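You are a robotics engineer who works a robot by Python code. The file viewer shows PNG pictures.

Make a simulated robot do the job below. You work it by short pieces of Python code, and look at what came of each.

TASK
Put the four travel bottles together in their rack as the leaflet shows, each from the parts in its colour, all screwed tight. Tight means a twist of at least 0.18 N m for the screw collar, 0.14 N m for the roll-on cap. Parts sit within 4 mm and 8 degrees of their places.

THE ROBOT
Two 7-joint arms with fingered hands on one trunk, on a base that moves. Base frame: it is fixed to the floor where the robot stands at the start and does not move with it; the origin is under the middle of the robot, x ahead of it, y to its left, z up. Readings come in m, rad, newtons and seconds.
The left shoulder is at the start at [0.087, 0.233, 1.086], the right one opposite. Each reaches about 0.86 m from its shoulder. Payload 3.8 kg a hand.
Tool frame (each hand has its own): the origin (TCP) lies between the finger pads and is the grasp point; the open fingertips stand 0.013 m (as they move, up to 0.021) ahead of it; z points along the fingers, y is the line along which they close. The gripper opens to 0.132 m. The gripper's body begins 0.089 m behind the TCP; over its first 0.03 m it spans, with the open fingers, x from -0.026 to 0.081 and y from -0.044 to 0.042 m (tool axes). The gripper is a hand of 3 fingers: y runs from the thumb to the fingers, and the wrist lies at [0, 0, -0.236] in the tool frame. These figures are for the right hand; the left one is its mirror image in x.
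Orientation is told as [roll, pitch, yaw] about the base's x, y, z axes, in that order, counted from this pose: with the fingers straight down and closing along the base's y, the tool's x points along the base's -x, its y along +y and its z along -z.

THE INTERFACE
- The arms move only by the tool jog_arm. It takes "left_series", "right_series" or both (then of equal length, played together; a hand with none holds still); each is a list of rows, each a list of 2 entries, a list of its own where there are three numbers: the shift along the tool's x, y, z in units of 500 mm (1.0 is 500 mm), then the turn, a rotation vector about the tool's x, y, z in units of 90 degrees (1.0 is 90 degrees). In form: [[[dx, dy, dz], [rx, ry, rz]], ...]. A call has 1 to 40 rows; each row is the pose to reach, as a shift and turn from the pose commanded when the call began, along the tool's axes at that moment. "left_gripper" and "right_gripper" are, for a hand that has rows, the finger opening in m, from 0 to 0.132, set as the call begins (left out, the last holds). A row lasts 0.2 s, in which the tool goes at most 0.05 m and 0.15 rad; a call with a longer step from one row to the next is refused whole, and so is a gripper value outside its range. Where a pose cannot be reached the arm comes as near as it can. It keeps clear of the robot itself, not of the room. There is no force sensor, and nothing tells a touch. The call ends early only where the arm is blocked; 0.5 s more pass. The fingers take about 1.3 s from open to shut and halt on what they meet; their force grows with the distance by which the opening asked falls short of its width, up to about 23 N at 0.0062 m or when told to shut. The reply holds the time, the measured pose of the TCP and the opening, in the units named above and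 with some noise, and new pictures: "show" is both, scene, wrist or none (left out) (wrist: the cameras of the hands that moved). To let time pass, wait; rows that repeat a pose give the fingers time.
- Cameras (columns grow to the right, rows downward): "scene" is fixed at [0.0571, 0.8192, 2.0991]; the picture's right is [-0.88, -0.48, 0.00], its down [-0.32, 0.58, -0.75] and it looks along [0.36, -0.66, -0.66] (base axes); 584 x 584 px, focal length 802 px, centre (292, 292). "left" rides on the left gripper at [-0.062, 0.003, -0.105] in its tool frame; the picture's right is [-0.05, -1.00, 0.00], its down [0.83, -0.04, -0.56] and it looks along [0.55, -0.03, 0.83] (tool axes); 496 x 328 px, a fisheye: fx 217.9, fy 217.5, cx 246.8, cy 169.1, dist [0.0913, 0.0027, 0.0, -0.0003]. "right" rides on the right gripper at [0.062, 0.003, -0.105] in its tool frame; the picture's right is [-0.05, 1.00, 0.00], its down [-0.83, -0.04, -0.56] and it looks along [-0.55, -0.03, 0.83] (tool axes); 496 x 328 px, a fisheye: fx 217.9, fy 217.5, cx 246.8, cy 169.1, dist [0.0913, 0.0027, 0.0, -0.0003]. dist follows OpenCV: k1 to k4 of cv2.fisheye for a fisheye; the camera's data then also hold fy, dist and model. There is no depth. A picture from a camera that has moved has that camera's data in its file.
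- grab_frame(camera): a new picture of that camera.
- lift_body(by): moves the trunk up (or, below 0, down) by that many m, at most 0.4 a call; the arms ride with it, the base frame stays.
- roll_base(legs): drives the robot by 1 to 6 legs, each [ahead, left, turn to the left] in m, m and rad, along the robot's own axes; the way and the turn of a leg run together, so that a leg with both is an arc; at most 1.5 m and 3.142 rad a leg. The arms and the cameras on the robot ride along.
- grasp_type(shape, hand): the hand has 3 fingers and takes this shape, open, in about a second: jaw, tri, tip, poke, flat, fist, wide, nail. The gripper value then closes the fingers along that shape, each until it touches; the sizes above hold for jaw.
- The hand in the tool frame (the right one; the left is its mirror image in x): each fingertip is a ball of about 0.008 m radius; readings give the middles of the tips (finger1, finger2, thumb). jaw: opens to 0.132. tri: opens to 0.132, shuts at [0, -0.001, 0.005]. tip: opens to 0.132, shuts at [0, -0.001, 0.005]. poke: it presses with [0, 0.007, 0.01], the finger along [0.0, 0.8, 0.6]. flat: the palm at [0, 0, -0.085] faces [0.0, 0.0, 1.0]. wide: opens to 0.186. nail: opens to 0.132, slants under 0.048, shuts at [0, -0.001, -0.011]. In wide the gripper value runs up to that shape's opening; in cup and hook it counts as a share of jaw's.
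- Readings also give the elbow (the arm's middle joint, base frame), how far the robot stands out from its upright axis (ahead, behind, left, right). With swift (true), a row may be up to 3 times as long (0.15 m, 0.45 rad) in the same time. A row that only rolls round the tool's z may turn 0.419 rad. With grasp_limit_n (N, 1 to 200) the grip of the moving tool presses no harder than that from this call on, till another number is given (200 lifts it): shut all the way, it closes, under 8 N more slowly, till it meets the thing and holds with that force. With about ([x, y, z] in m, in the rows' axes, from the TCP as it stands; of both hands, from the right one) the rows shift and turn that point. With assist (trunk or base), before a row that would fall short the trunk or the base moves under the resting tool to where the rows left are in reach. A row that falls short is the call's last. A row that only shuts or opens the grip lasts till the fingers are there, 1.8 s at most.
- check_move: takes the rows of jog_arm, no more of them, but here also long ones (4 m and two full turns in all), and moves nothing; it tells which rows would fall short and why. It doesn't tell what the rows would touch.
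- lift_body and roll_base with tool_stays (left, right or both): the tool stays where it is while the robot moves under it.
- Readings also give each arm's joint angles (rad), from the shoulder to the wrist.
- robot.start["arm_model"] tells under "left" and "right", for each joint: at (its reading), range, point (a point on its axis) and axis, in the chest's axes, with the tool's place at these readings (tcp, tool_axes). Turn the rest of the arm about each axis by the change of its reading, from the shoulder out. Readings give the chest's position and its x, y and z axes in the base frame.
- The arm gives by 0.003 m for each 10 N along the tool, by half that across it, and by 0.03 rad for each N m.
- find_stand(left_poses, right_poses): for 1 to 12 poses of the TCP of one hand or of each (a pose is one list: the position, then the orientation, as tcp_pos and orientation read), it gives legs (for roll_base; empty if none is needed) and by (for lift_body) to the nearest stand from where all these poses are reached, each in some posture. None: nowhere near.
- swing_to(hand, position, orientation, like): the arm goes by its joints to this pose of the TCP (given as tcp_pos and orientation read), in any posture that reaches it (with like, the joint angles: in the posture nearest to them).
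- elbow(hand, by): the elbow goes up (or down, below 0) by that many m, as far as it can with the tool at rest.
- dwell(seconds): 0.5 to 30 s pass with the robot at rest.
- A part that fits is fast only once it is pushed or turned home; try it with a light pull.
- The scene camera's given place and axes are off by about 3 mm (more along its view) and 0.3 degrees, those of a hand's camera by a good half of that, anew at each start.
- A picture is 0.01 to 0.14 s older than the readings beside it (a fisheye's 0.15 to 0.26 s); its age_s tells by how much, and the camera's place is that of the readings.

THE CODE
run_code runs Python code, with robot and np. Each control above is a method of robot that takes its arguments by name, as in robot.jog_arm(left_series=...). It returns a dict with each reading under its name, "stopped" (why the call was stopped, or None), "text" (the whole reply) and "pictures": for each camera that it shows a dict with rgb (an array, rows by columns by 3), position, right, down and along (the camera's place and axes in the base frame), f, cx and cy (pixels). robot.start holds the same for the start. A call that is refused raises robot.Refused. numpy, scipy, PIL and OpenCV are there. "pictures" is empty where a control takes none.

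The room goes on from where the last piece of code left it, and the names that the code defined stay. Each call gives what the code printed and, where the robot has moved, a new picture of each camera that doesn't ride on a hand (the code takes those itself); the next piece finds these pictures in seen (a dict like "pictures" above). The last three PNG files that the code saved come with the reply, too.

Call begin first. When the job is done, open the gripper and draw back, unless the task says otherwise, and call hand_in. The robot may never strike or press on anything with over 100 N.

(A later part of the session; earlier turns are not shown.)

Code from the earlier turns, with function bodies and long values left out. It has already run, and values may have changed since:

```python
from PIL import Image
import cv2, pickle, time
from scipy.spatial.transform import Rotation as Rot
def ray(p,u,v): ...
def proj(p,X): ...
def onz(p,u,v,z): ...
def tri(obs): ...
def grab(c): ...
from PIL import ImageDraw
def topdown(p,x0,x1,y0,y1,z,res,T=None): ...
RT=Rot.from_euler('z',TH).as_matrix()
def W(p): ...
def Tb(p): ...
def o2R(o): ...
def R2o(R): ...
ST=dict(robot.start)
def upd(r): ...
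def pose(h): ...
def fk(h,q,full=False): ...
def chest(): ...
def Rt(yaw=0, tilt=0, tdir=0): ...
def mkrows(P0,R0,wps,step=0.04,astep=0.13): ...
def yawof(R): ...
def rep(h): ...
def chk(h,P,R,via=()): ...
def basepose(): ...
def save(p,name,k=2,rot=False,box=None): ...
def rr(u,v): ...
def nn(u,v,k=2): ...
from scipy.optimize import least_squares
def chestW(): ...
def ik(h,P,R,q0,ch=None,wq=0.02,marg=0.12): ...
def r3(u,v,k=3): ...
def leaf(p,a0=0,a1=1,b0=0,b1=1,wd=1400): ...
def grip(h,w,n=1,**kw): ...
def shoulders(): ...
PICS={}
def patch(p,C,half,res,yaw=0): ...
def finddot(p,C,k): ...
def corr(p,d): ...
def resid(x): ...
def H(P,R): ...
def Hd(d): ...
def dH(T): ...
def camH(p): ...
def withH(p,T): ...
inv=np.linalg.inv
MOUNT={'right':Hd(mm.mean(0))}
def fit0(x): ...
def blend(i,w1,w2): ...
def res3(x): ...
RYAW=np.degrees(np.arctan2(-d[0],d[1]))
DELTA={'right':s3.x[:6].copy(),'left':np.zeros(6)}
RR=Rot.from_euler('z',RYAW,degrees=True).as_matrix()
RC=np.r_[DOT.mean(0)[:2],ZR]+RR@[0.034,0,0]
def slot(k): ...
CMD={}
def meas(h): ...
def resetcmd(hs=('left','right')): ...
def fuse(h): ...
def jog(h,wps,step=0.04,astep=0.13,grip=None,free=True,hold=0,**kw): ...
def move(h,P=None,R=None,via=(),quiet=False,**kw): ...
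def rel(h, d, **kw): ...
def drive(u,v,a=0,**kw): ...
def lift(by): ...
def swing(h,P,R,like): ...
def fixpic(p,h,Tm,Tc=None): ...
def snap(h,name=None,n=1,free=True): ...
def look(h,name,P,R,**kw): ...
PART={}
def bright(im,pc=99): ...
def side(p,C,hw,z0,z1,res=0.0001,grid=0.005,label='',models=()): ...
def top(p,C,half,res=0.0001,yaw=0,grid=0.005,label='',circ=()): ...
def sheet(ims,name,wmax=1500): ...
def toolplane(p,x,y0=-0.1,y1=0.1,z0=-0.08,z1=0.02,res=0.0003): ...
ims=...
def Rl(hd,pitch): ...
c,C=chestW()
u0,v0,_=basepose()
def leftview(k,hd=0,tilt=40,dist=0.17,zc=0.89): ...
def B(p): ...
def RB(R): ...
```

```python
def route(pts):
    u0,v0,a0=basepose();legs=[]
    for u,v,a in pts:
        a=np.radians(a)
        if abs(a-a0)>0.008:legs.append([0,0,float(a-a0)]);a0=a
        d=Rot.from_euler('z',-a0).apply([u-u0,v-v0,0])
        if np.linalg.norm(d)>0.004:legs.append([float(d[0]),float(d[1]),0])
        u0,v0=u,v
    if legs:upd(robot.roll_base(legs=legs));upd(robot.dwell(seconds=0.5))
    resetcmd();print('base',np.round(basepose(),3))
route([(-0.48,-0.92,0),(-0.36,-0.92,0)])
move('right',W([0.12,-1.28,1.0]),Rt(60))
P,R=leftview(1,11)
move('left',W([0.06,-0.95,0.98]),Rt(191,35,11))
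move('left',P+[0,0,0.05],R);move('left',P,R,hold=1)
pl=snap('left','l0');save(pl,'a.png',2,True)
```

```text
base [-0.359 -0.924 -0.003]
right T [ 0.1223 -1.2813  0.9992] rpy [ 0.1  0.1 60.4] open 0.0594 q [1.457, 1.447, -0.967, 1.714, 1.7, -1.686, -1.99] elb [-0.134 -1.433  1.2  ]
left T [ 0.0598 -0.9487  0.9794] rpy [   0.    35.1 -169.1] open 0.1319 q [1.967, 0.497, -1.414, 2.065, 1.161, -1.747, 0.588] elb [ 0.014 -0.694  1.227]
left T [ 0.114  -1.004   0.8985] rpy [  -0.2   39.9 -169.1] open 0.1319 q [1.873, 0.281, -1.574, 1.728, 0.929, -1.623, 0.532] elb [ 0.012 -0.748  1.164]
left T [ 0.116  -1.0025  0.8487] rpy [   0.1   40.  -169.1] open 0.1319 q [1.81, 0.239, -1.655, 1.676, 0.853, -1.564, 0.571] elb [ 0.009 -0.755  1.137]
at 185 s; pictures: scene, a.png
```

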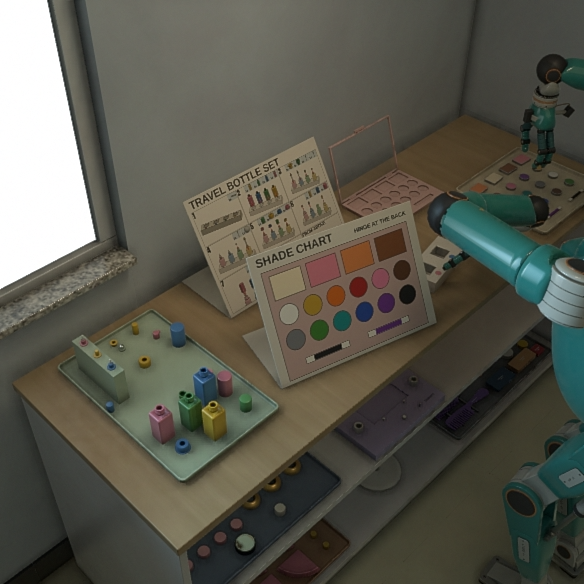

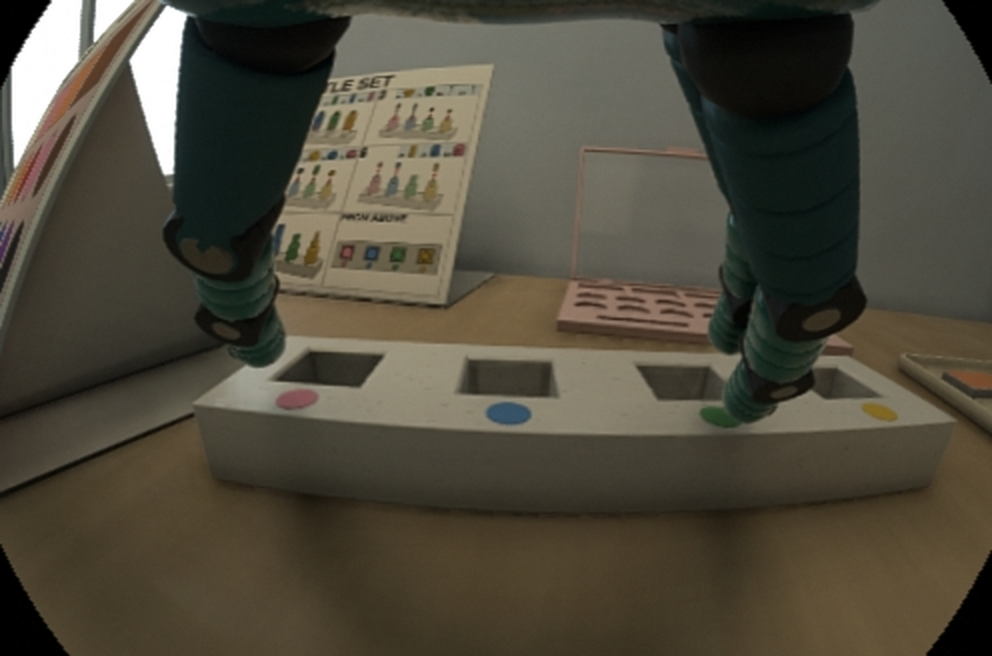

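```python
def seg(a,b,n):
    a=np.array(a,float);b=np.array(b,float);t=(np.arange(n)+0.5)/n
    return a+(b-a)*t[:,None],np.tile((b-a)/np.linalg.norm(b-a),(n,1))
def circ(c,r,n,a0=0,a1=2*np.pi):
    t=a0+(a1-a0)*(np.arange(n)+0.5)/n
    return np.array(c)+r*np.stack([np.cos(t),np.sin(t),0*t],1),np.stack([-np.sin(t),np.cos(t),0*t],1)
def cat(L): return np.vstack([l[0] for l in L]),np.vstack([l[1] for l in L])
def fmask(p):
    if 'fm' not in p:
        hsv=cv2.cvtColor(cv2.GaussianBlur(p['rgb'],(0,0),1),cv2.COLOR_RGB2HSV).astype(int)
        m=((hsv[...,0]>72)&(hsv[...,0]<97)&(hsv[...,1]>90)).astype(np.uint8)
        m=cv2.morphologyEx(m,cv2.MORPH_OPEN,np.ones((3,3),np.uint8))
        p['fm']=cv2.dilate(cv2.morphologyEx(m,cv2.MORPH_CLOSE,np.ones((15,15),np.uint8)),np.ones((5,5),np.uint8))
    return p['fm']
def edges(p,uv,uvt,rng,mask=True,thr=4):
    t=uvt-uv;t/=np.linalg.norm(t,axis=1,keepdims=True)+1e-12;nrm=np.stack([-t[:,1],t[:,0]],1)
    s=np.arange(-rng-0.5,rng+0.51,0.25)
    if 'lin' not in p:p['lin']=p['rgb'].astype(np.float32)
    prof=0
    for k in(-0.7,0,0.7):
        Q=(uv[:,None]+s[None,:,None]*nrm[:,None]+k*t[:,None]).astype(np.float32)
        prof=prof+cv2.remap(p['lin'],Q[...,0],Q[...,1],cv2.INTER_CUBIC)/3
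    g=np.linalg.norm(prof[:,4:]-prof[:,:-4],axis=-1);ss=s[2:-2]
    j=np.argmax(g*np.exp(-0.5*(ss/(rng*0.9))**2),1);i=np.arange(len(j))
    for _ in range(4):
        jp=np.minimum(j+1,len(ss)-1);jm=np.maximum(j-1,0)
        j=np.where(g[i,jp]>g[i,j],jp,np.where(g[i,jm]>g[i,j],jm,j))
    ok=(j>0)&(j<len(ss)-1);j=np.clip(j,1,len(ss)-2)
    a,b,c=g[i,j-1],g[i,j],g[i,j+1];off=ss[j]+0.25*np.clip(0.5*(a-c)/(a-2*b+c-1e-9),-1,1)
    ok&=(b>thr)&(uv[:,0]>6)&(uv[:,0]<489)&(uv[:,1]>5)&(uv[:,1]<322)&(np.hypot(uv[:,0]-246.8,uv[:,1]-169.1)<250)
    if mask:
        ui=np.clip(uv.round().astype(int),0,[495,327]);ok&=fmask(p)[ui[:,1],ui[:,0]]==0
    return uv+off[:,None]*nrm,nrm,ok,b
RDIM=np.array([-0.046,0.034,0.156,0.02025,0.0076,0.038])
INRACK=set()
def rackmodel(d=None):
    xf,xb,yl,hs,rd,hh=RDIM if d is None else d
    L=[seg([xf,-yl,0],[xf,yl,0],50),seg([xb,-yl,0],[xb,yl,0],50),seg([xf,yl,0],[xb,yl,0],14),seg([xf,-yl,0],[xb,-yl,0],14)]
    for k in range(4):
        y=(1.5-k)*0.078;L.append(circ([-0.034,y,0],rd,28))
        if k not in INRACK:
            for sx in(-1,1):L+=[seg([sx*hs,y-0.017,0],[sx*hs,y+0.017,0],5),seg([-0.017,y+sx*hs,0],[0.017,y+sx*hs,0],5)]
    return cat(L)
def occl(o,P,boxes):   # rack-frame
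    bad=np.zeros(len(P),bool);d=P-o
    for lo,hi in boxes:
        t1=(np.array(lo)-o)/d;t2=(np.array(hi)-o)/d
        tn=np.minimum(t1,t2).max(1);tf=np.maximum(t1,t2).min(1);bad|=(tn<tf)&(tn<1)&(tf>0)
    return bad
def RW(P): return W(np.asarray(P)@RR.T+RC)
def WR(P): return (Tb(P)-RC)@RR
TOPS={}
def boxes():
    b=[]
    for k in INRACK:
        y=(1.5-k)*0.078;b+=[([-.02,y-.02,0],[.02,y+.02,0.047]),([-.016,y-.016,0],[.016,y+.016,TOPS.get(k,0.06)])]
    return b
def pnp(p,sig=(0.0008,0.003),extra=(),verbose=True,rngs=(4,2.5,1.5,1.5)):
    P,Tn=rackmodel();keep=~occl(WR(p['position']),P,boxes()+list(extra));P,Tn=P[keep],Tn[keep]
    Pw=RW(P);Pt=RW(P+Tn*0.0005);T0=camH(p);x=np.zeros(6);fmask(p)
    for rng in rngs:
        q=withH(p,T0@Hd(x));m,n,ok,b=edges(p,proj(q,Pw),proj(q,Pt),rng)
        def f(x):
            e=((proj(withH(p,T0@Hd(x)),Pw[ok])-m[ok])*n[ok]).sum(1);c=max(0.3,rng*0.25)
            e=np.sign(e)*c*np.sqrt(np.log1p((e/c)**2))
            return np.r_[e,x/np.repeat(sig,3)*0.6]
        s=least_squares(f,x,x_scale=0.001);x=s.x
    q=withH(p,T0@Hd(x));q['T']=camH(q)@inv(MOUNT[p['hand']]@Hd(DELTA[p['hand']]));q['dx']=x
    e=((proj(q,Pw[ok])-m[ok])*n[ok]).sum(1)
    if verbose:print('pnp',p['hand'],(x*1000).round(1),'n',ok.sum(),'med',np.median(abs(e)).round(2))
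    return q
def overlay(p,curves,name=None,k=3,box=None,rot=True):
    im=Image.fromarray(bright(p['rgb'],98));box=box or(0,0,496,328)
    im=im.crop(box).resize(((box[2]-box[0])*k,(box[3]-box[1])*k),Image.BICUBIC);D=ImageDraw.Draw(im)
    for P in curves:
        for u,v in (proj(p,P)+0.5-box[:2])*k:D.ellipse([u-1,v-1,u+1,v+1],fill='red')
    if rot:im=im.rotate(180)
    if name:im.save(name)
    return im
xs=[]
for i in range(18):
    q=pnp(PICS[f'c{i}'],sig=(0.003,0.01),verbose=i<6);xs.append(q['dx'])
print(np.mean(xs,0)*1000,np.std(xs,0)*1000)
lv=[pl]
for k,hd,tilt,zc in[(1,11,25,0.95),(2,11,30,0.92),(2,-10,40,0.89),(1,30,15,0.97),(0,35,40,0.90)]:
    P,R=leftview(k,hd,tilt,0.16 if tilt>30 else 0.12,zc);move('left',P,R,hold=1,quiet=True);lv.append(snap('left'))
xs=[pnp(p_,sig=(0.003,0.01),rngs=(6,4,2.5,1.5,1.5))['dx'] for p_ in lv];print(np.mean(xs,0)*1000,np.std(xs,0)*1000)
overlay(pnp(lv[-1],sig=(0.003,0.01),rngs=(6,4,2.5,1.5,1.5)),[RW(rackmodel()[0])],'a.png');
```

```text
pnp right [-0.5 -0.3 -0.6 -3.9  2.   1.6] n 293 med 0.25
pnp right [-1.  -0.8 -0.7 -3.2  3.   1.8] n 286 med 0.3
pnp right [-1.1 -0.5 -0.  -3.9  2.   2.3] n 292 med 0.26
pnp right [-0.5 -0.2 -0.8 -0.2 -0.1  0.1] n 277 med 0.23
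pnp right [-0.4 -0.9 -0.2 -2.8  0.8 -0.1] n 269 med 0.22
pnp right [ 2.5  0.8  1.1  1.2 -6.5 -8. ] n 239 med 0.26
[-0.3547  0.0434 -0.177  -0.4765  1.0729  0.6343] [1.039  0.7414 0.489  3.5901 3.9343 3.1908]
pnp left [0.7 1.1 1.5 1.2 0.1 2.3] n 277 med 0.19
pnp left [ 0.9  0.5  1.6 -2.7 -3.3  2.3] n 286 med 0.21
pnp left [ 0.5  1.   1.6 -0.4  0.5  2. ] n 293 med 0.22
pnp left [ 1.7  0.9  0.8 -0.9 -3.5 -0.2] n 261 med 0.23
pnp left [ 1.6  1.2  1.2 -1.6 -8.1  5.5] n 289 med 0.22
pnp left [ 0.3  2.5  2.3 -1.2 -1.8  2.2] n 183 med 0.13
[ 0.9562  1.2107  1.4975 -0.9197 -2.6725  2.3533] [0.5075 0.6403 0.4442 1.1898 2.8626 1.6511]
pnp left [ 0.3  2.5  2.3 -1.2 -1.8  2.2] n 183 med 0.13
at 192 s; pictures: scene, a.png
```

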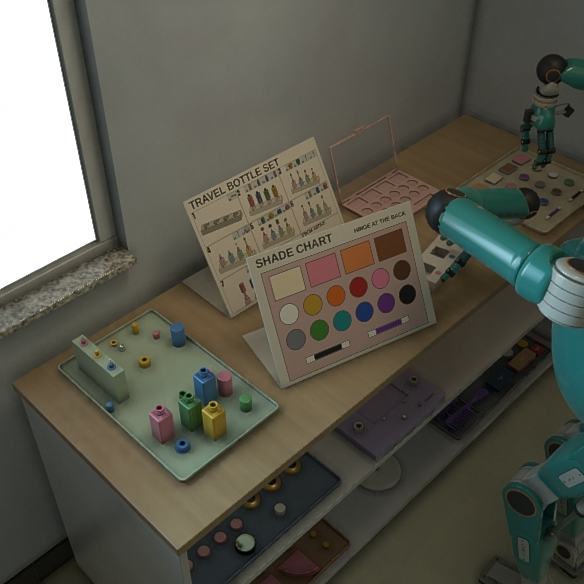

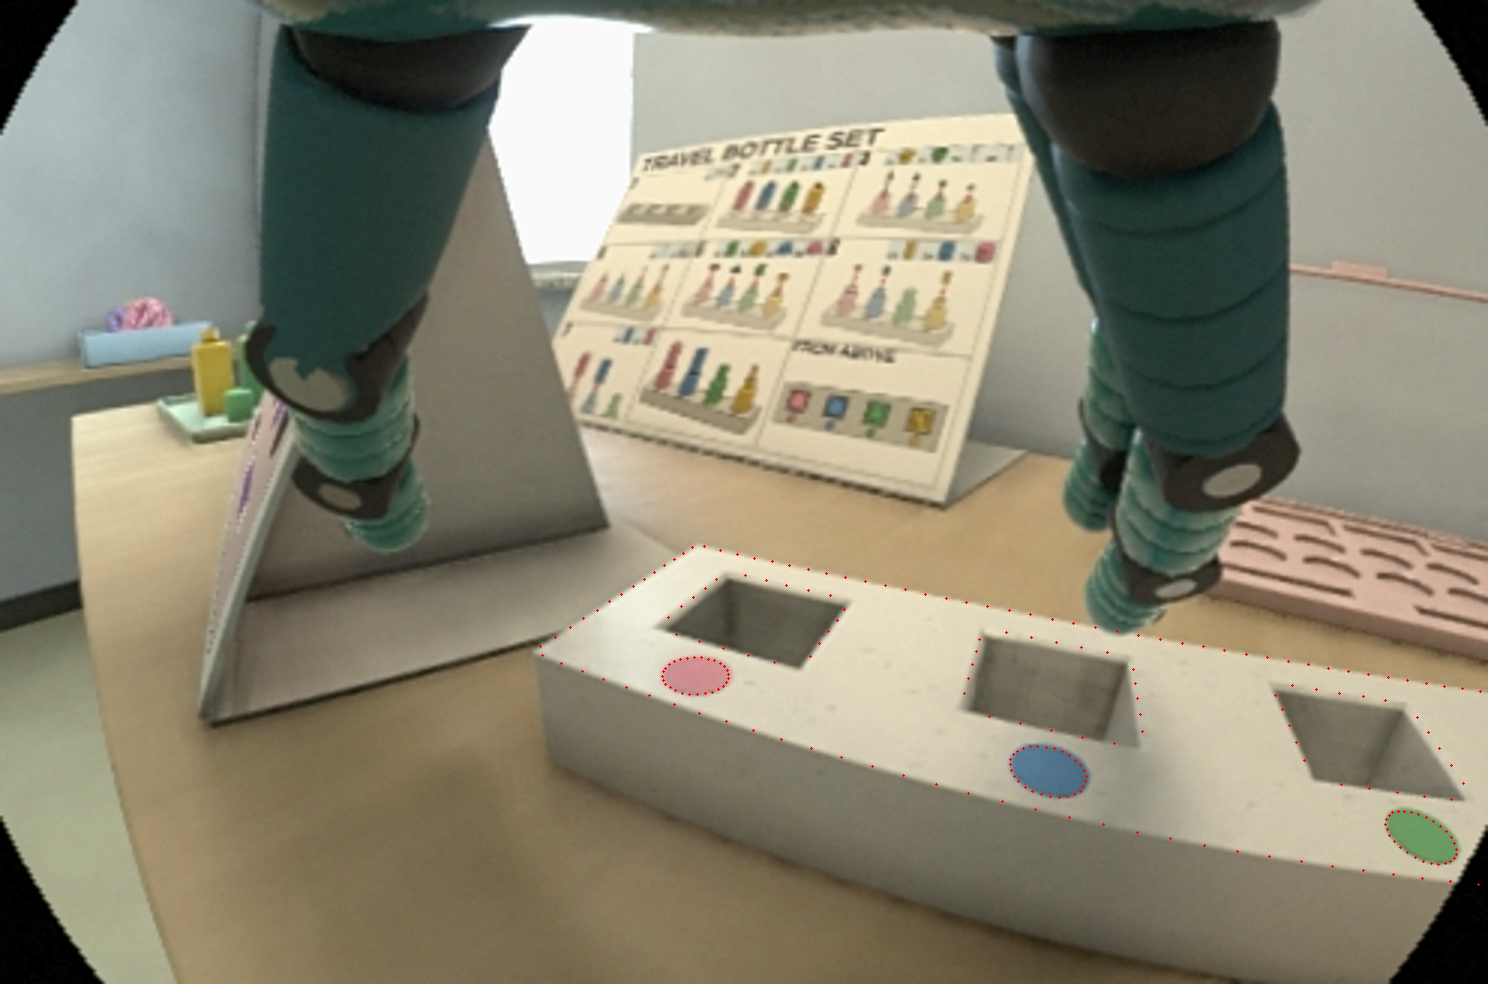

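```python
def rackmodel(d=None):
    xf,xb,yl,dz,rd,hh=RDIM if d is None else d
    L=[seg([xf,-yl,dz],[xf,yl,dz],50),seg([xb,-yl,dz],[xb,yl,dz],50),seg([xf,yl,dz],[xb,yl,dz],14),seg([xf,-yl,dz],[xb,-yl,dz],14)]
    for k in range(4):L.append(circ([-0.034,(1.5-k)*0.078,0],rd,28))
    return cat(L)
RDIM[3]=-0.0003
allv=[PICS[f'c{i}'] for i in range(18)]+lv
for it in range(3):
    qs=[pnp(p_,sig=(0.002,0.006),verbose=False,rngs=(6,4,2.5,1.5,1.5)) for p_ in allv]
    P,Tn=rackmodel();ms=[edges(q,proj(q,RW(P)),proj(q,RW(P+Tn*0.0005)),1.5) for q in qs]
    def f(x):
        Pw=RW(rackmodel(np.r_[x[:5],0.038])[0]);out=[]
        for i,(q,(m,n,ok,b)) in enumerate(zip(qs,ms)):
            d=x[5+6*i:11+6*i];out+=[((proj(withH(q,camH(q)@Hd(d)),Pw[ok])-m[ok])*n[ok]).sum(1),(d+q['dx'])/np.repeat([0.002,0.006],3)*0.6]
        return np.concatenate(out)
    s=least_squares(f,np.r_[RDIM[:5],np.zeros(6*len(qs))],x_scale=0.001,loss='soft_l1',f_scale=0.3,max_nfev=8);RDIM[:5]=s.x[:5];print(RDIM,np.median(abs(s.fun)))
xs=np.array([pnp(p_,sig=(0.002,0.006),verbose=False,rngs=(6,4,2.5,1.5,1.5))['dx'] for p_ in allv])
print(xs[:18].mean(0)*1000,xs[:18].std(0)*1000,xs[18:].mean(0)*1000,xs[18:].std(0)*1000)
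DELTA['left']=xs[18:].mean(0)
def parkL():
    P=Tb(CMD['left'][:3,3])
    if P[2]<0.95: rel('left',[-0.03,0,0.08],quiet=True)
    move('left',B([0.42,0.22,1.03]),RB(Rt(180,25,0)),via=[(W([0.04,min(P[1],-0.9),1.0]),CMD['left'][:3,:3])] if P[1]<-0.85 else (),quiet=True)
parkL()
move('right',B([0.40,-0.24,1.02]),Rt(0))
route([(-0.46,-0.92,0),(-0.46,-0.02,0),(-0.29,-0.02,0)])
```

```text
[-0.046   0.034   0.1562 -0.0003  0.008   0.038 ] 0.10287326343511523
[-0.046   0.0339  0.1561 -0.0003  0.008   0.038 ] 0.10104992946773417
[-0.046   0.0339  0.1561 -0.0003  0.008   0.038 ] 0.1000960763417705
[-0.1539  0.2685 -0.1318  1.1989  0.5329  0.2676] [0.3768 0.2783 0.4065 0.8744 1.7954 1.2352] [ 1.051   1.2816  1.5001  0.5983 -2.4872  2.5093] [0.4    0.6073 0.4872 1.1627 2.425  2.0393]
right T [ 0.0397 -1.1663  1.0223] rpy [ 0.1  0.1 -0.3] open 0.0594 q [1.587, 1.395, -0.983, 2.101, 1.81, -1.689, -0.459] elb [-0.115 -1.417  1.215]
base [-0.292 -0.016 -0.002]
at 209 s; pictures: scene
```

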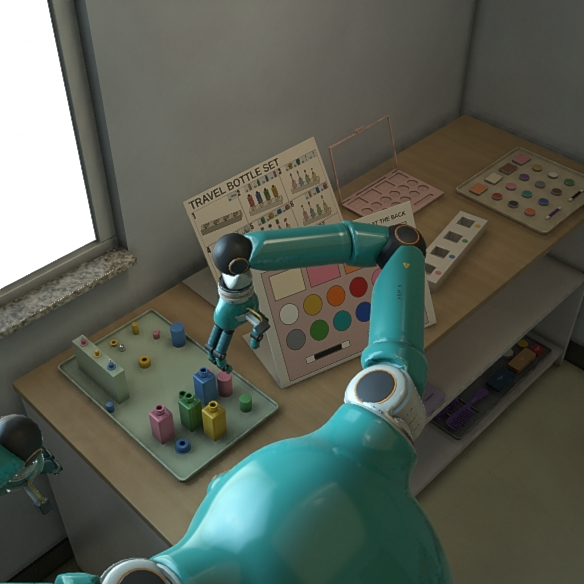

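```python
mm_=0.001
# models in mm, origin at the reference height (z=0), cylinders (r,z0,z1), holes (r,z), box(half,z0,z1)
MOD={'bottle':dict(cyl=[(9,-14,0)],holes=[(6.4,0)],box=(17.5,-88,-16))}
def model_edges(M,o,ds=1.2):
    o=o*1000;L=[];rho=np.hypot(o[0],o[1]);az=np.arctan2(o[1],o[0])
    for cy in M.get('cyl',[]):
        r,z0,z1=cy[:3];fl=cy[3] if len(cy)>3 else 'tbs';n=max(12,int(2*np.pi*r/ds));b=np.arccos(min(1,r/max(rho,1e-6)))
        if 't' in fl:L.append(circ([0,0,z1],r,n))
        if 'f' in fl:L.append(circ([0,0,z1],r,n//2,az+b,az+2*np.pi-b))
        if 'b' in fl:L.append(circ([0,0,z0],r,n))
        if 's' in fl and rho>r and z1-z0>2:
            for s_ in(-1,1):
                x,y=r*np.cos(az+s_*b),r*np.sin(az+s_*b);L.append(seg([x,y,z0+.5],[x,y,z1-.5],max(2,int((z1-z0)/ds))))
    for r,z in M.get('holes',[]):L.append(circ([0,0,z+0.01],r,max(16,int(2*np.pi*r/ds*1.5))))
    if 'sph' in M:
        r,z=M['sph'];d=o-[0,0,z];D=np.linalg.norm(d);d/=D;a=np.cross(d,[0,1,0.1]);a/=np.linalg.norm(a);Rm=np.stack([a,np.cross(d,a),d],1)
        P,T=circ([0,0,r*r/D],r*np.sqrt(1-r*r/D/D),36);L.append((P@Rm.T+[0,0,z],T@Rm.T))
    if 'box' in M:
        h,z0,z1=M['box'];cr=2.0
        cs=np.array([[1,1],[-1,1],[-1,-1],[1,-1]])*(h-cr)
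        an=[(np.arctan2(*(c-o[:2])[::-1])-az)%(2*np.pi) for c in cs]
        for i,sg in((np.argmin(an),-1),(np.argmax(an),1)):
            d=cs[i]-o[:2];d/=np.linalg.norm(d);c=cs[i]+sg*cr*np.array([-d[1],d[0]])
            if rho>h*1.5:L.append(seg([*c,z0+3],[*c,z1-3],25))
        for ax in(0,1):
            for sg in(-1,1):
                a=np.zeros(3);a[ax]=sg*h;t=np.zeros(3);t[1-ax]=h-4
                if o[ax]*sg>h: L.append(seg(a-t+[0,0,z0],a+t+[0,0,z0],12))
                else: L.append(seg(a-t+[0,0,z1],a+t+[0,0,z1],12))
    P,T=cat(L);d=o-P;d/=np.linalg.norm(d,axis=1,keepdims=True);bad=np.zeros(len(P),bool)
    for cy in M.get('cyl',[]):
        r,z0,z1=cy[:3];r-=0.15;a=d[:,0]**2+d[:,1]**2+1e-12;b=P[:,0]*d[:,0]+P[:,1]*d[:,1];c=P[:,0]**2+P[:,1]**2-r*r
        disc=b*b-a*c;sq=np.sqrt(np.maximum(disc,0));t0=(-b-sq)/a;t1=(-b+sq)/a
        u0=(z0+0.1-P[:,2])/d[:,2];u1=(z1-0.1-P[:,2])/d[:,2]
        tn=np.maximum(t0,np.minimum(u0,u1));tf=np.minimum(t1,np.maximum(u0,u1));bad|=(disc>0)&(tn<tf)&(tf>0.05)
    if 'box' in M:
        h,z0,z1=M['box'];bad|=occl(o,P,[([-h+1.5,-h+1.5,z0+.5],[h-1.5,h-1.5,z1-.5])])
    return P[~bad]*mm_,T[~bad]
def app(T,P): return P@T[:3,:3].T+T[:3,3]
def HT(p,yaw=0): return H(W(p),RT@Rot.from_euler('z',yaw,degrees=True).as_matrix())
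def fit(M,T0,pics,sig=(2,2,0.01,0.01,0.01,0.01),rngs=(4,2.5,1.5,1.2),zr=None,frames=None,verbose=True,mask=True):
    # sig: mm, mm, mm, deg, deg, deg in the part's frame; frames: per-picture transform applied in front of T
    sg=np.array(sig,float)*np.repeat([0.001,np.pi/180],3);x=np.zeros(6);frames=frames or [np.eye(4)]*len(pics)
    for rng in rngs:
        D=[]
        for j,(p,F) in enumerate(zip(pics,frames)):
            T=F@T0@Hd(x*sg);P,Tn=model_edges(M,app(inv(T),p['position']))
            z=zr[j] if isinstance(zr,list) else zr
            if z is not None:k=(P[:,2]>z[0]*mm_)&(P[:,2]<z[1]*mm_);P,Tn=P[k],Tn[k]
            m,n,ok,b=edges(p,proj(p,app(T,P)),proj(p,app(T,P+Tn*0.0003)),rng,mask);D.append((P[ok],m[ok],n[ok]))
        def raw(x): return np.concatenate([((proj(p,app(F@T0@Hd(x*sg),P))-m)*n).sum(1) for p,F,(P,m,n) in zip(pics,frames,D)])
        def f(x):
            e=raw(x);c=max(0.35,rng*0.3);return np.r_[np.sign(e)*c*np.sqrt(np.log1p((e/c)**2)),x*0.7]
        x=least_squares(f,x).x
    T=T0@Hd(x*sg)
    if verbose:print('fit d',(x*np.array(sig)).round(2),'n',[len(d[0]) for d in D],'med',np.median(abs(raw(x))).round(2))
    return T
def zoom(p,items,C=None,half=0.03,size=480,label=''):
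    # virtual upright pinhole view centred on C with model edges; items: (M,T)
    C=items[0][1][:3,3] if C is None else C;o=p['position'];d=C-o;D=np.linalg.norm(d);d=d/D
    r=np.cross(d,[0,0,1.]) if abs(d[2])<0.97 else -p['right']+d*(d@p['right']);r/=np.linalg.norm(r);dn=np.cross(d,r)
    a=(np.arange(size)-size/2+.5)*2*half/size;A,Bq=np.meshgrid(a,a)
    uv=proj(p,C+A[...,None]*r+Bq[...,None]*dn).astype(np.float32)
    im=Image.fromarray(bright(cv2.remap(p['rgb'],uv[...,0],uv[...,1],cv2.INTER_CUBIC)));Dr=ImageDraw.Draw(im)
    for (M,T),col in zip(items,['red','yellow','cyan','white']):
        P=app(T,model_edges(M,app(inv(T),o))[0] if isinstance(M,dict) else M)-o;P=P*(D/(P@d))[:,None]
        for u,v in zip(P@r*size/2/half+size/2,P@dn*size/2/half+size/2):Dr.rectangle([u-1,v-1,u,v],fill=col)
    Dr.text((2,2),label,fill='white');return im
def show(T): 
    e=Rot.from_matrix(RT.T@T[:3,:3]);zv=RT.T@T[:3,2]
    return f'{(Tb(T[:3,3])*1000).round(2)} tilt(u,v) {np.degrees(zv[:2]).round(2)} yaw {e.as_euler("xyz",degrees=True)[2]:.1f}'
tv=[PICS[f't{i}'] for i in(1,5,6,7)]
PT={}
for k in['Byel','Bgreen','Bblue','Bpink']:
    PT[k]=fit(MOD['bottle'],HT(np.r_[PART[k][:2],0.8725]),tv,sig=(3,3,3,.01,.01,5));print(k,show(PT[k]))
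p1=look('right','h1',np.r_[Tb(PT['Byel'][:3,3])[:2],0.91],Rt(0),grip=0.065)
T=fit(MOD['bottle'],PT['Byel'],[p1],sig=(3,3,.3,.01,.01,5));print(show(T))
sheet([zoom(p,[(MOD['bottle'],PT[k])],PT[k][:3,3]-[0,0,0.04],0.055) for p,k in[(PICS['t7'],'Bpink'),(PICS['t7'],'Byel')]]+[zoom(p1,[(MOD['bottle'],T)],T[:3,3]-[0,0,0.03],0.045)],'a.png')
```

```text
fit d [ 0.49  0.54  0.72 -0.    0.    1.9 ] n [181, 197, 236, 160] med 0.38
Byel [ 149.86 -220.18  873.22] tilt(u,v) [0. 0.] yaw 1.9
fit d [ 1.53  0.08  0.42 -0.    0.    1.67] n [209, 184, 223, 130] med 0.33
Bgreen [ 202.46 -201.22  872.92] tilt(u,v) [0. 0.] yaw 1.7
fit d [ 1.39 -1.    0.15 -0.    0.   -2.37] n [198, 178, 159, 197] med 0.29
Bblue [ 235.24 -267.83  872.65] tilt(u,v) [0. 0.] yaw -2.4
fit d [-1.03 -0.5   0.37  0.    0.    2.62] n [197, 93, 196, 212] med 0.37
Bpink [ 218.82 -140.19  872.87] tilt(u,v) [ 0. -0.] yaw 2.6
right T [ 0.1494 -0.2205  0.9108] rpy [ 0.2  0.1 -0.2] open 0.0642 q [1.45, 1.155, -1.108, 1.965, 1.539, -1.557, -0.443] elb [-0.005 -0.476  1.152]
fit d [-1.03 -0.85 -0.04 -0.   -0.    3.06] n [225] med 0.33
[ 148.86 -221.06  873.17] tilt(u,v) [0. 0.] yaw 5.0
at 210 s; pictures: scene, a.png
```

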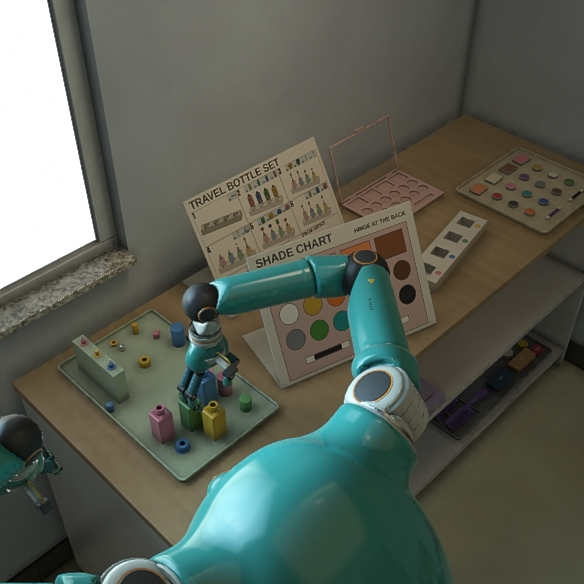

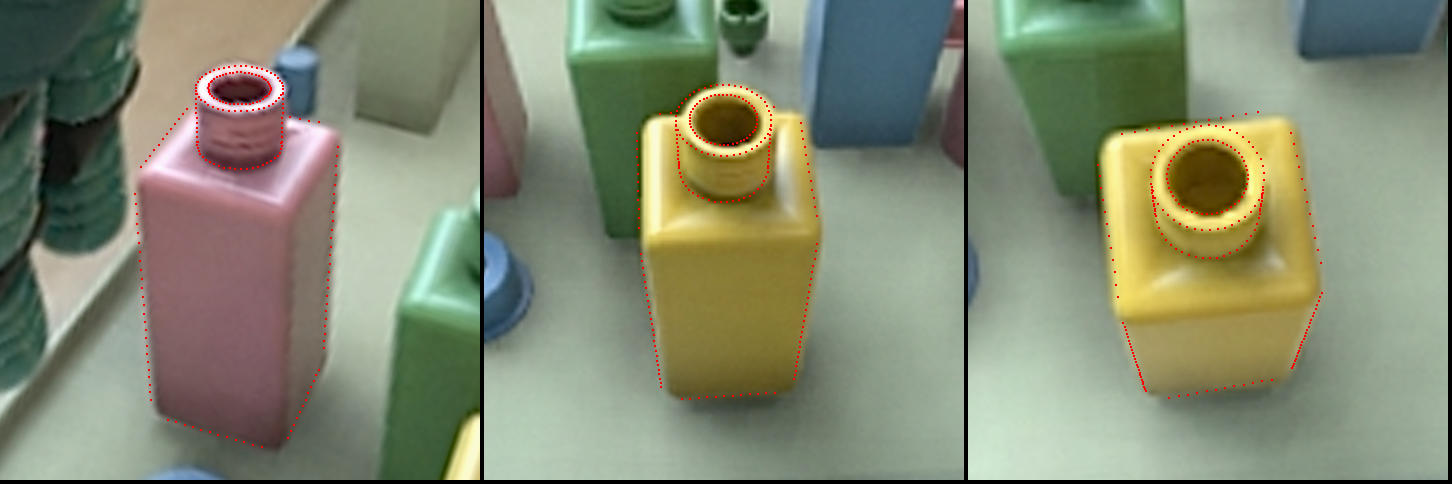

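```python
from scipy.optimize import minimize
def score(M,T,p,rng=1.5,zr=None):
    P,Tn=model_edges(M,app(inv(T),p['position']))
    if zr is not None:k=(P[:,2]>zr[0]*mm_)&(P[:,2]<zr[1]*mm_);P,Tn=P[k],Tn[k]
    uv=proj(p,app(T,P));m,n,ok,b=edges(p,uv,proj(p,app(T,P+Tn*0.0003)),rng)
    e=((uv-m)*n).sum(1);return np.where(ok,np.log1p((e/0.4)**2),2.0).mean()
def mk(d): return dict(cyl=[(d[0],-13,0,'ts')],holes=[(d[1],0)],box=(d[2],d[3],d[4]))
d=np.array([9,6.4,17.5,-88,-18.5])
for it in range(3):
    PP={(k,i):fit(mk(d),PT[k],[p],sig=(1,1,.5,.01,.01,3),verbose=False) for k in PT for i,p in enumerate([PICS['t7'],PICS['t6'],PICS['t5'],p1])}
    ps=[PICS['t7'],PICS['t6'],PICS['t5'],p1]
    for j,stp in enumerate([.15,.15,.2,.7,.7]):
        sc=[np.mean([score(mk(d+np.eye(5)[j]*a*stp),T,ps[i]) for (k,i),T in PP.items()]) for a in(-2,-1,0,1,2)]
        d[j]+=(np.argmin(sc)-2)*stp
    print(d,min(sc))
MOD['bottle']=mk(d)
for k in PT:
    PT[k]=fit(MOD['bottle'],PT[k],tv+[p1],sig=(3,3,3,.01,.01,5));print(k,show(PT[k]))
T=fit(MOD['bottle'],PT['Byel'],[p1],sig=(3,3,.3,.01,.01,5));print(show(T))
sheet([zoom(p1,[(MOD['bottle'],T)],T[:3,3]-[0,0,0.03],0.045)]+[top(p1,Tb(T[:3,3])-[0,0,0.018],0.024,0.0001)],'a.png')
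```

```text
[  9.     6.55  17.5  -88.   -17.1 ] 0.8128270993416804
[  9.     6.55  17.5  -88.   -17.1 ] 0.8100813708070991
[  9.     6.55  17.5  -88.   -17.1 ] 0.8100813708070991
fit d [ 0.03 -0.32 -0.34  0.    0.   -0.37] n [163, 145, 207, 168, 136] med 0.39
Byel [ 149.9  -220.5   872.88] tilt(u,v) [ 0. -0.] yaw 1.5
fit d [ 0.37 -0.52 -0.93 -0.    0.    2.6 ] n [194, 146, 199, 165, 163] med 0.42
Bgreen [ 202.84 -201.73  871.99] tilt(u,v) [0. 0.] yaw 4.3
fit d [ 0.06 -0.23  0.02  0.    0.   -0.44] n [167, 147, 136, 178, 162] med 0.34
Bblue [ 235.29 -268.05  872.67] tilt(u,v) [0. 0.] yaw -2.8
fit d [ 0.18  0.08 -0.07 -0.    0.   -0.48] n [176, 85, 169, 201, 51] med 0.36
Bpink [ 219.   -140.11  872.8 ] tilt(u,v) [0. 0.] yaw 2.1
fit d [-0.91 -0.53  0.03 -0.    0.    3.29] n [202] med 0.3
[ 149.   -221.06  872.91] tilt(u,v) [0. 0.] yaw 4.8
at 210 s; pictures: a.png
```

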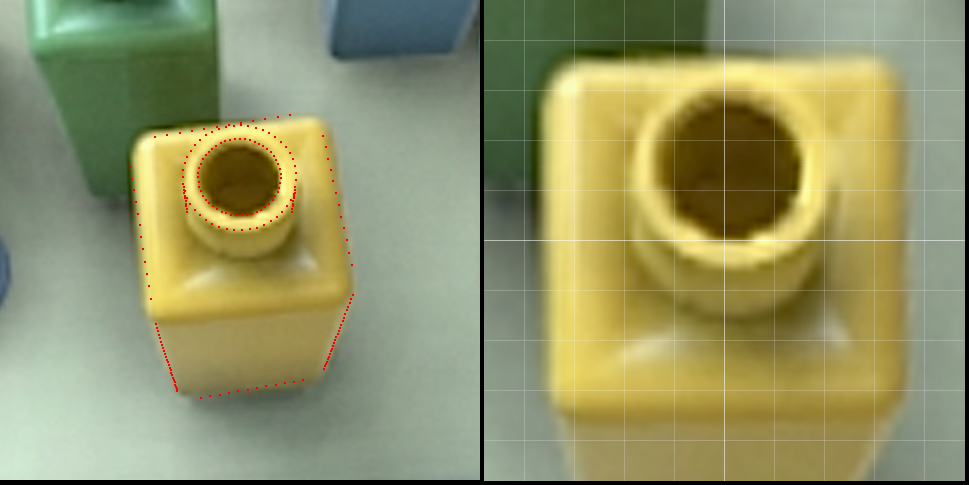

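```python
MOD['neck']=dict(cyl=[(9,-13,0,'ts')],holes=[(6.5,0)])
MOD['bottle']=dict(cyl=[(9,-13,0,'ts')],holes=[(6.5,0)],box=(17.8,-88,-19))
def close(h,n,w=0.0):
    r=grip(h,w,1,grasp_limit_n=n);r=upd(robot.dwell(seconds=0.5));print('open',ST[h+'_opening'],ST[h+'_fingertips'])
def up(z,step=0.01,h='right',**kw):
    P=CMD[h][:3,3].copy();P[2]=z;return move(h,P,step=step,**kw)
T=fit(MOD['neck'],PT['Byel'],[p1],sig=(3,3,.1,.01,.01,.01));print(show(T))
c_=Tb(T[:3,3])
move('right',W([c_[0],c_[1],0.868]),Rt(0.5),grip=0.056,step=0.015,hold=1)
p2=snap('right');T=fit(MOD['neck'],T,[p2],sig=(3,3,.1,.01,.01,.01));print(show(T),'in tool',dH(inv(p2['T'])@T)[:3]*1000)
c_=Tb(T[:3,3])
move('right',W([c_[0],c_[1],0.8475]),Rt(0.5),step=0.008,hold=1)
p3=snap('right');T3=fit(MOD['neck'],T,[p3],sig=(3,3,.1,.01,.01,.01));print('in tool',dH(inv(p3['T'])@T3)[:3]*1000)
close('right',15)
p4=snap('right');T4=fit(MOD['neck'],T,[p4],sig=(3,3,.1,.01,.01,.01));print('in tool',dH(inv(p4['T'])@T4)[:3]*1000)
up(0.87,0.006);up(0.98,0.025)
p5=snap('right');T5=fit(MOD['neck'],p5['T']@inv(p4['T'])@T4,[p5],sig=(3,3,1,.01,.01,.01));print('in tool',dH(inv(p5['T'])@T5)[:3]*1000)
sheet([zoom(p,[(MOD['bottle'],T)],T[:3,3]-[0,0,0.03],0.05) for p,T in[(p3,T3),(p4,T4),(p5,T5)]],'a.png')
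```

```text
fit d [-0.94 -0.42 -0.    0.   -0.   -0.  ] n [108] med 0.36
[ 148.97 -220.95  872.88] tilt(u,v) [ 0. -0.] yaw 1.5
right T [ 0.1497 -0.2214  0.8673] rpy [-0.1  0.   0.8] open 0.0562 q [1.403, 1.134, -1.171, 1.953, 1.461, -1.484, -0.457] elb [ 0.    -0.474  1.135]
fit d [ 0.46  0.94  0.    0.   -0.   -0.  ] n [98] med 0.36
[ 149.41 -219.99  872.88] tilt(u,v) [ 0. -0.] yaw 1.5 in tool [ 0.1383  1.0714 -5.352 ]
right T [ 0.1493 -0.2198  0.8475] rpy [-0.1  0.1  0.7] open 0.0564 q [1.372, 1.114, -1.189, 1.937, 1.422, -1.456, -0.456] elb [-0.007 -0.47   1.123]
fit d [-1.75 -0.38  0.   -0.    0.   -0.  ] n [90] med 0.37
in tool [  1.9414  -0.7848 -25.517 ]
open 0.0324 [[0.012, 0.0249, 0.0047], [-0.0118, 0.0238, 0.0046], [-0.0003, -0.0241, 0.0041]]
fit d [ 0.49  1.29 -0.01  0.    0.    0.  ] n [76] med 0.24
in tool [ -0.2795   0.9582 -25.4651]
right T [ 0.1484 -0.2194  0.8687] rpy [-0.1  0.   0.7] open 0.0324 q [1.401, 1.133, -1.162, 1.953, 1.463, -1.491, -0.454] elb [-0.007 -0.473  1.132]
right T [ 0.1489 -0.2204  0.979 ] rpy [-0.1  0.   0.7] open 0.0324 q [1.567, 1.189, -1.038, 1.96, 1.669, -1.674, -0.452] elb [-0.003 -0.474  1.181]
fit d [ 0.42 -0.42 -0.54 -0.   -0.    0.  ] n [75] med 0.21
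in tool [ -0.7067   0.5443 -24.9277]
at 217 s; pictures: scene, a.png
```

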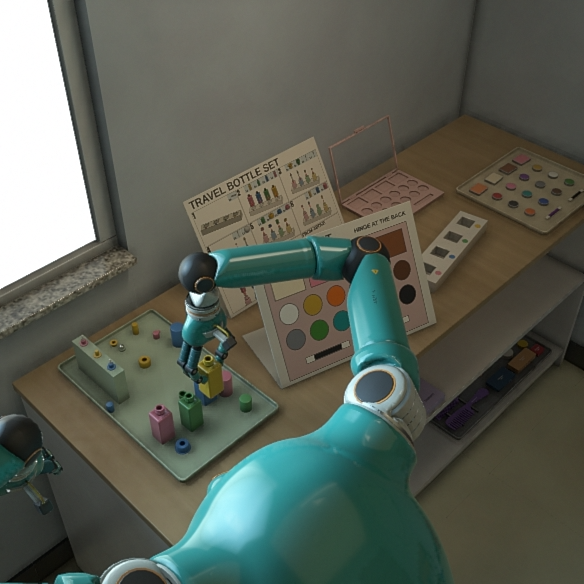

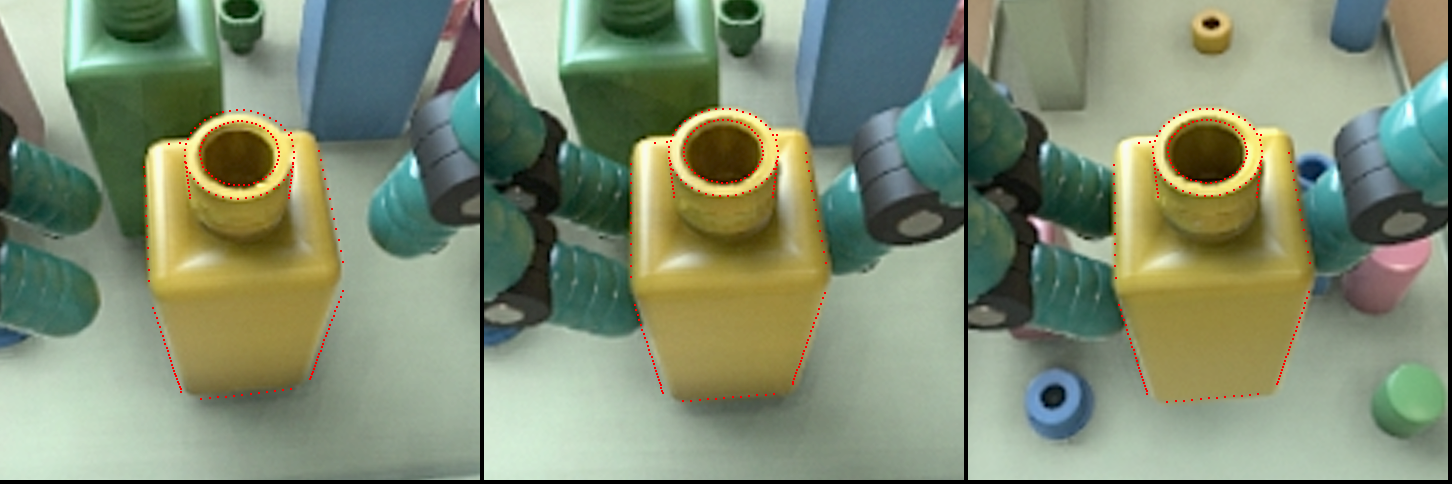

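```python
def seek(M,T0,p,r=3,st=0.5,zr=None):
    P,Tn=model_edges(M,app(inv(T0),p['position']))
    if zr is not None:k=(P[:,2]>zr[0]*mm_)&(P[:,2]<zr[1]*mm_);P,Tn=P[k],Tn[k]
    hole=np.zeros(len(P),bool)
    for rr_,z in M.get('holes',[]):hole|=abs(P[:,2]*1000-z-0.01)<1e-6
    im=p['rgb'].astype(np.float32);best=(-1e9,None);fm=fmask(p)
    uv=proj(p,app(T0,P));t=proj(p,app(T0,P+Tn*0.0003))-uv;t/=np.linalg.norm(t,axis=1,keepdims=True);n=np.stack([-t[:,1],t[:,0]],1)
    ctr=proj(p,app(T0,P*[0,0,1]));n*=np.sign(((uv-ctr)*n).sum(1))[:,None]
    for a in np.arange(-r,r+.01,st):
        for b in np.arange(-r,r+.01,st):
            T=T0@Hd(np.r_[a*mm_,b*mm_,0,0,0,0]);uv=proj(p,app(T,P))
            Q=np.stack([uv+n*0.9,uv-n*0.9],1).astype(np.float32);v=cv2.remap(im,Q[...,0],Q[...,1],cv2.INTER_LINEAR);d=v[:,0]-v[:,1]
            g=np.where(hole,d.sum(1)/1.73*1.5,np.linalg.norm(d,axis=1));ui=np.clip(uv.round().astype(int),0,[495,327])
            g=np.where(fm[ui[:,1],ui[:,0]]>0,10,g);sc=np.mean(np.sign(g)*np.sqrt(abs(g)))
            if sc>best[0]:best=(sc,T)
    return best[1]
def loc(M,T0,p,r=3,zr=None,sig=(2,2,.02,.01,.01,.01),**kw):
    return fit(M,seek(M,T0,p,r,zr=zr),[p],sig=sig,rngs=(1.5,1.2,1.0),zr=zr,**kw)
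print(dH(inv(p3['T'])@loc(MOD['neck'],T3,p3))[:3]*1000)
G=inv(p5['T'])@loc(MOD['neck'],T5,p5);print(dH(G)*1000)
def toRack():
    move('right',B([0.40,-0.24,1.03]),RB(Rt(0)),quiet=True)
    u,v,a=basepose()
    route([(-0.47,v,0),(-0.47,-0.92,0),(-0.36,-0.92,0)])
def toTray(u=-0.29,v=-0.02):
    parkL();move('right',B([0.40,-0.24,1.03]),RB(Rt(0)),quiet=True)
    route([(-0.47,-0.92,0),(-0.47,v,0),(u,v,0)])
LV={0:35,1:11,2:11,3:-5}
def viewL(k,dist=0.175,zc=0.89,tilt=40,hd=None):
    hd=LV[k] if hd is None else hd
    P,R=leftview(k,hd,tilt,dist,zc)
    if Tb(CMD['left'][:3,3])[2]>0.95:
        move('left',W([0.04,-0.95,0.98]),Rt(180+hd,35,hd),quiet=True);move('left',P+RT@[-0.02,0,0.04],R,quiet=True)
    elif np.linalg.norm(P-CMD['left'][:3,3])>0.04:
        move('left',P+RT@[-0.02,0,0.01],R,via=[(CMD['left'][:3,3]+RT@[-0.02,0,0.01],CMD['left'][:3,:3])],quiet=True)
    move('left',P,R,hold=1,quiet=True)
YR=RYAW+90
toRack()
s_=slot(3)
move('right',W([s_[0],s_[1],0.98]),Rt(YR));up(0.816+0.0635+0.012,0.02,hold=1)
viewL(3)
pr=pnp(snap('right'));pl=pnp(snap('left'))
Tp=pr['T']@G
sheet([overlay(pr,[RW(rackmodel()[0])],k=1),overlay(pl,[RW(rackmodel()[0])],k=1)]+[zoom(p,[(MOD['bottle'],Tp)],Tp[:3,3]-[0,0,0.06],0.06,600) for p in(pr,pl)],'a.png',1250)
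```

```text
fit d [ 0.22  0.21 -0.   -0.    0.   -0.  ] n [78] med 0.29
[  2.2275  -0.0841 -25.5166]
fit d [-0.09 -0.26  0.    0.   -0.   -0.  ] n [81] med 0.33
[  -0.6141    0.7786  -24.928    24.6844 3141.1173   -1.1856]
base [-0.364 -0.924  0.003]
right T [ 0.1989 -1.1489  0.9779] rpy [  0.1   0.2 101. ] open 0.0324 q [1.595, 0.991, -1.038, 1.415, 1.545, -1.726, -2.567] elb [-0.034 -1.331  1.168]
right T [ 0.1995 -1.1476  0.8907] rpy [ -0.1   0.4 101. ] open 0.0324 q [1.484, 0.962, -1.105, 1.422, 1.47, -1.573, -2.564] elb [-0.033 -1.334  1.132]
pnp right [ 0.4 -0.1 -0.4  2.3  2.1  0.9] n 209 med 0.15
pnp left [-0.1  2.  -1.9 -0.1  3.7 -0.8] n 173 med 0.15
at 239 s; pictures: scene, a.png
```

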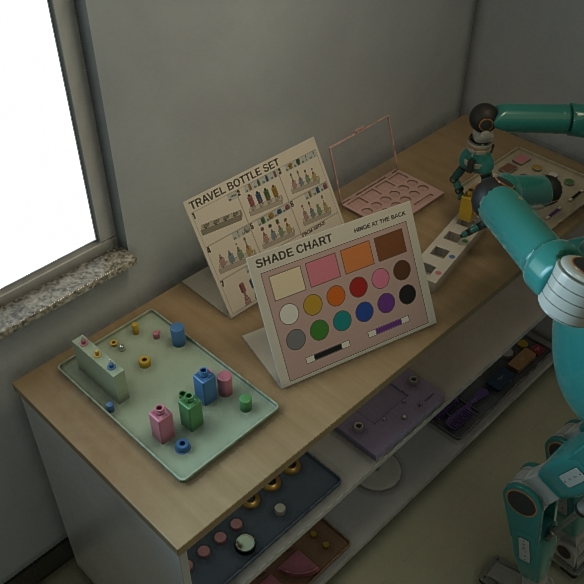

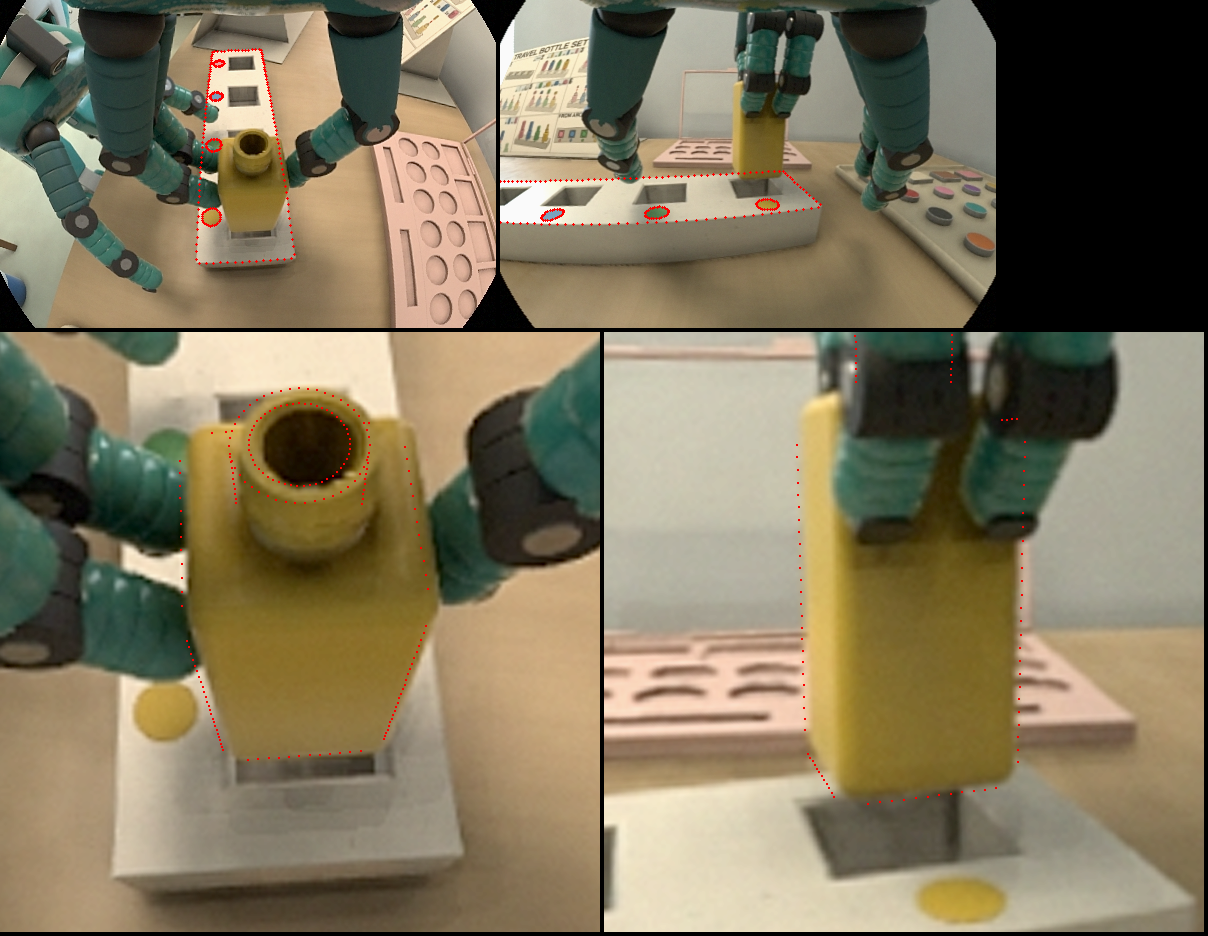

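```python
print(ST['right_opening'],ST['right_fingertips'])
def rk(T,k):  # pose relative to slot k, rack axes, mm and deg
    p=WR(T[:3,3])-[0,(1.5-k)*0.078,0];M=RR.T@RT.T@T[:3,:3]
    return f'xyz {(p*1000).round(2)} tilt {np.degrees(M[:2,2]).round(2)} yaw {np.degrees(np.arctan2(M[1,0],M[0,0])):.1f}'
T=seek(MOD['neck'],Tp,pr)
T=fit(MOD['bottle'],T,[pr,pl],sig=(2,2,1,2,2,2),zr=[(-100,5),(-100,-42)],rngs=(2.5,1.5,1.2,1));print(rk(T,3),'bottom',rk(T@Hd([0,0,-0.088,0,0,0]),3))
print(dH(inv(pr['T'])@T)*1000)
sheet([zoom(p,[(MOD['bottle'],T)],T[:3,3]-[0,0,0.05],0.055,600) for p in(pr,pl)],'a.png',1250)
```

```text
0.032 [[0.0118, 0.0231, 0.005], [-0.0121, 0.0228, 0.0053], [0.0006, -0.0251, 0.0039]]
fit d [-0.16  0.26  0.39 -0.33  0.12 -3.1 ] n [139, 53] med 0.26
xyz [  0.5    0.71 101.54] tilt [-0.14  0.34] yaw 87.7 bottom xyz [ 0.71  0.19 13.55] tilt [-0.14  0.34] yaw 87.7
[   -0.4731    -0.4647   -25.3128    60.3955 -3139.2569    -7.8737]
at 239 s; pictures: a.png
```

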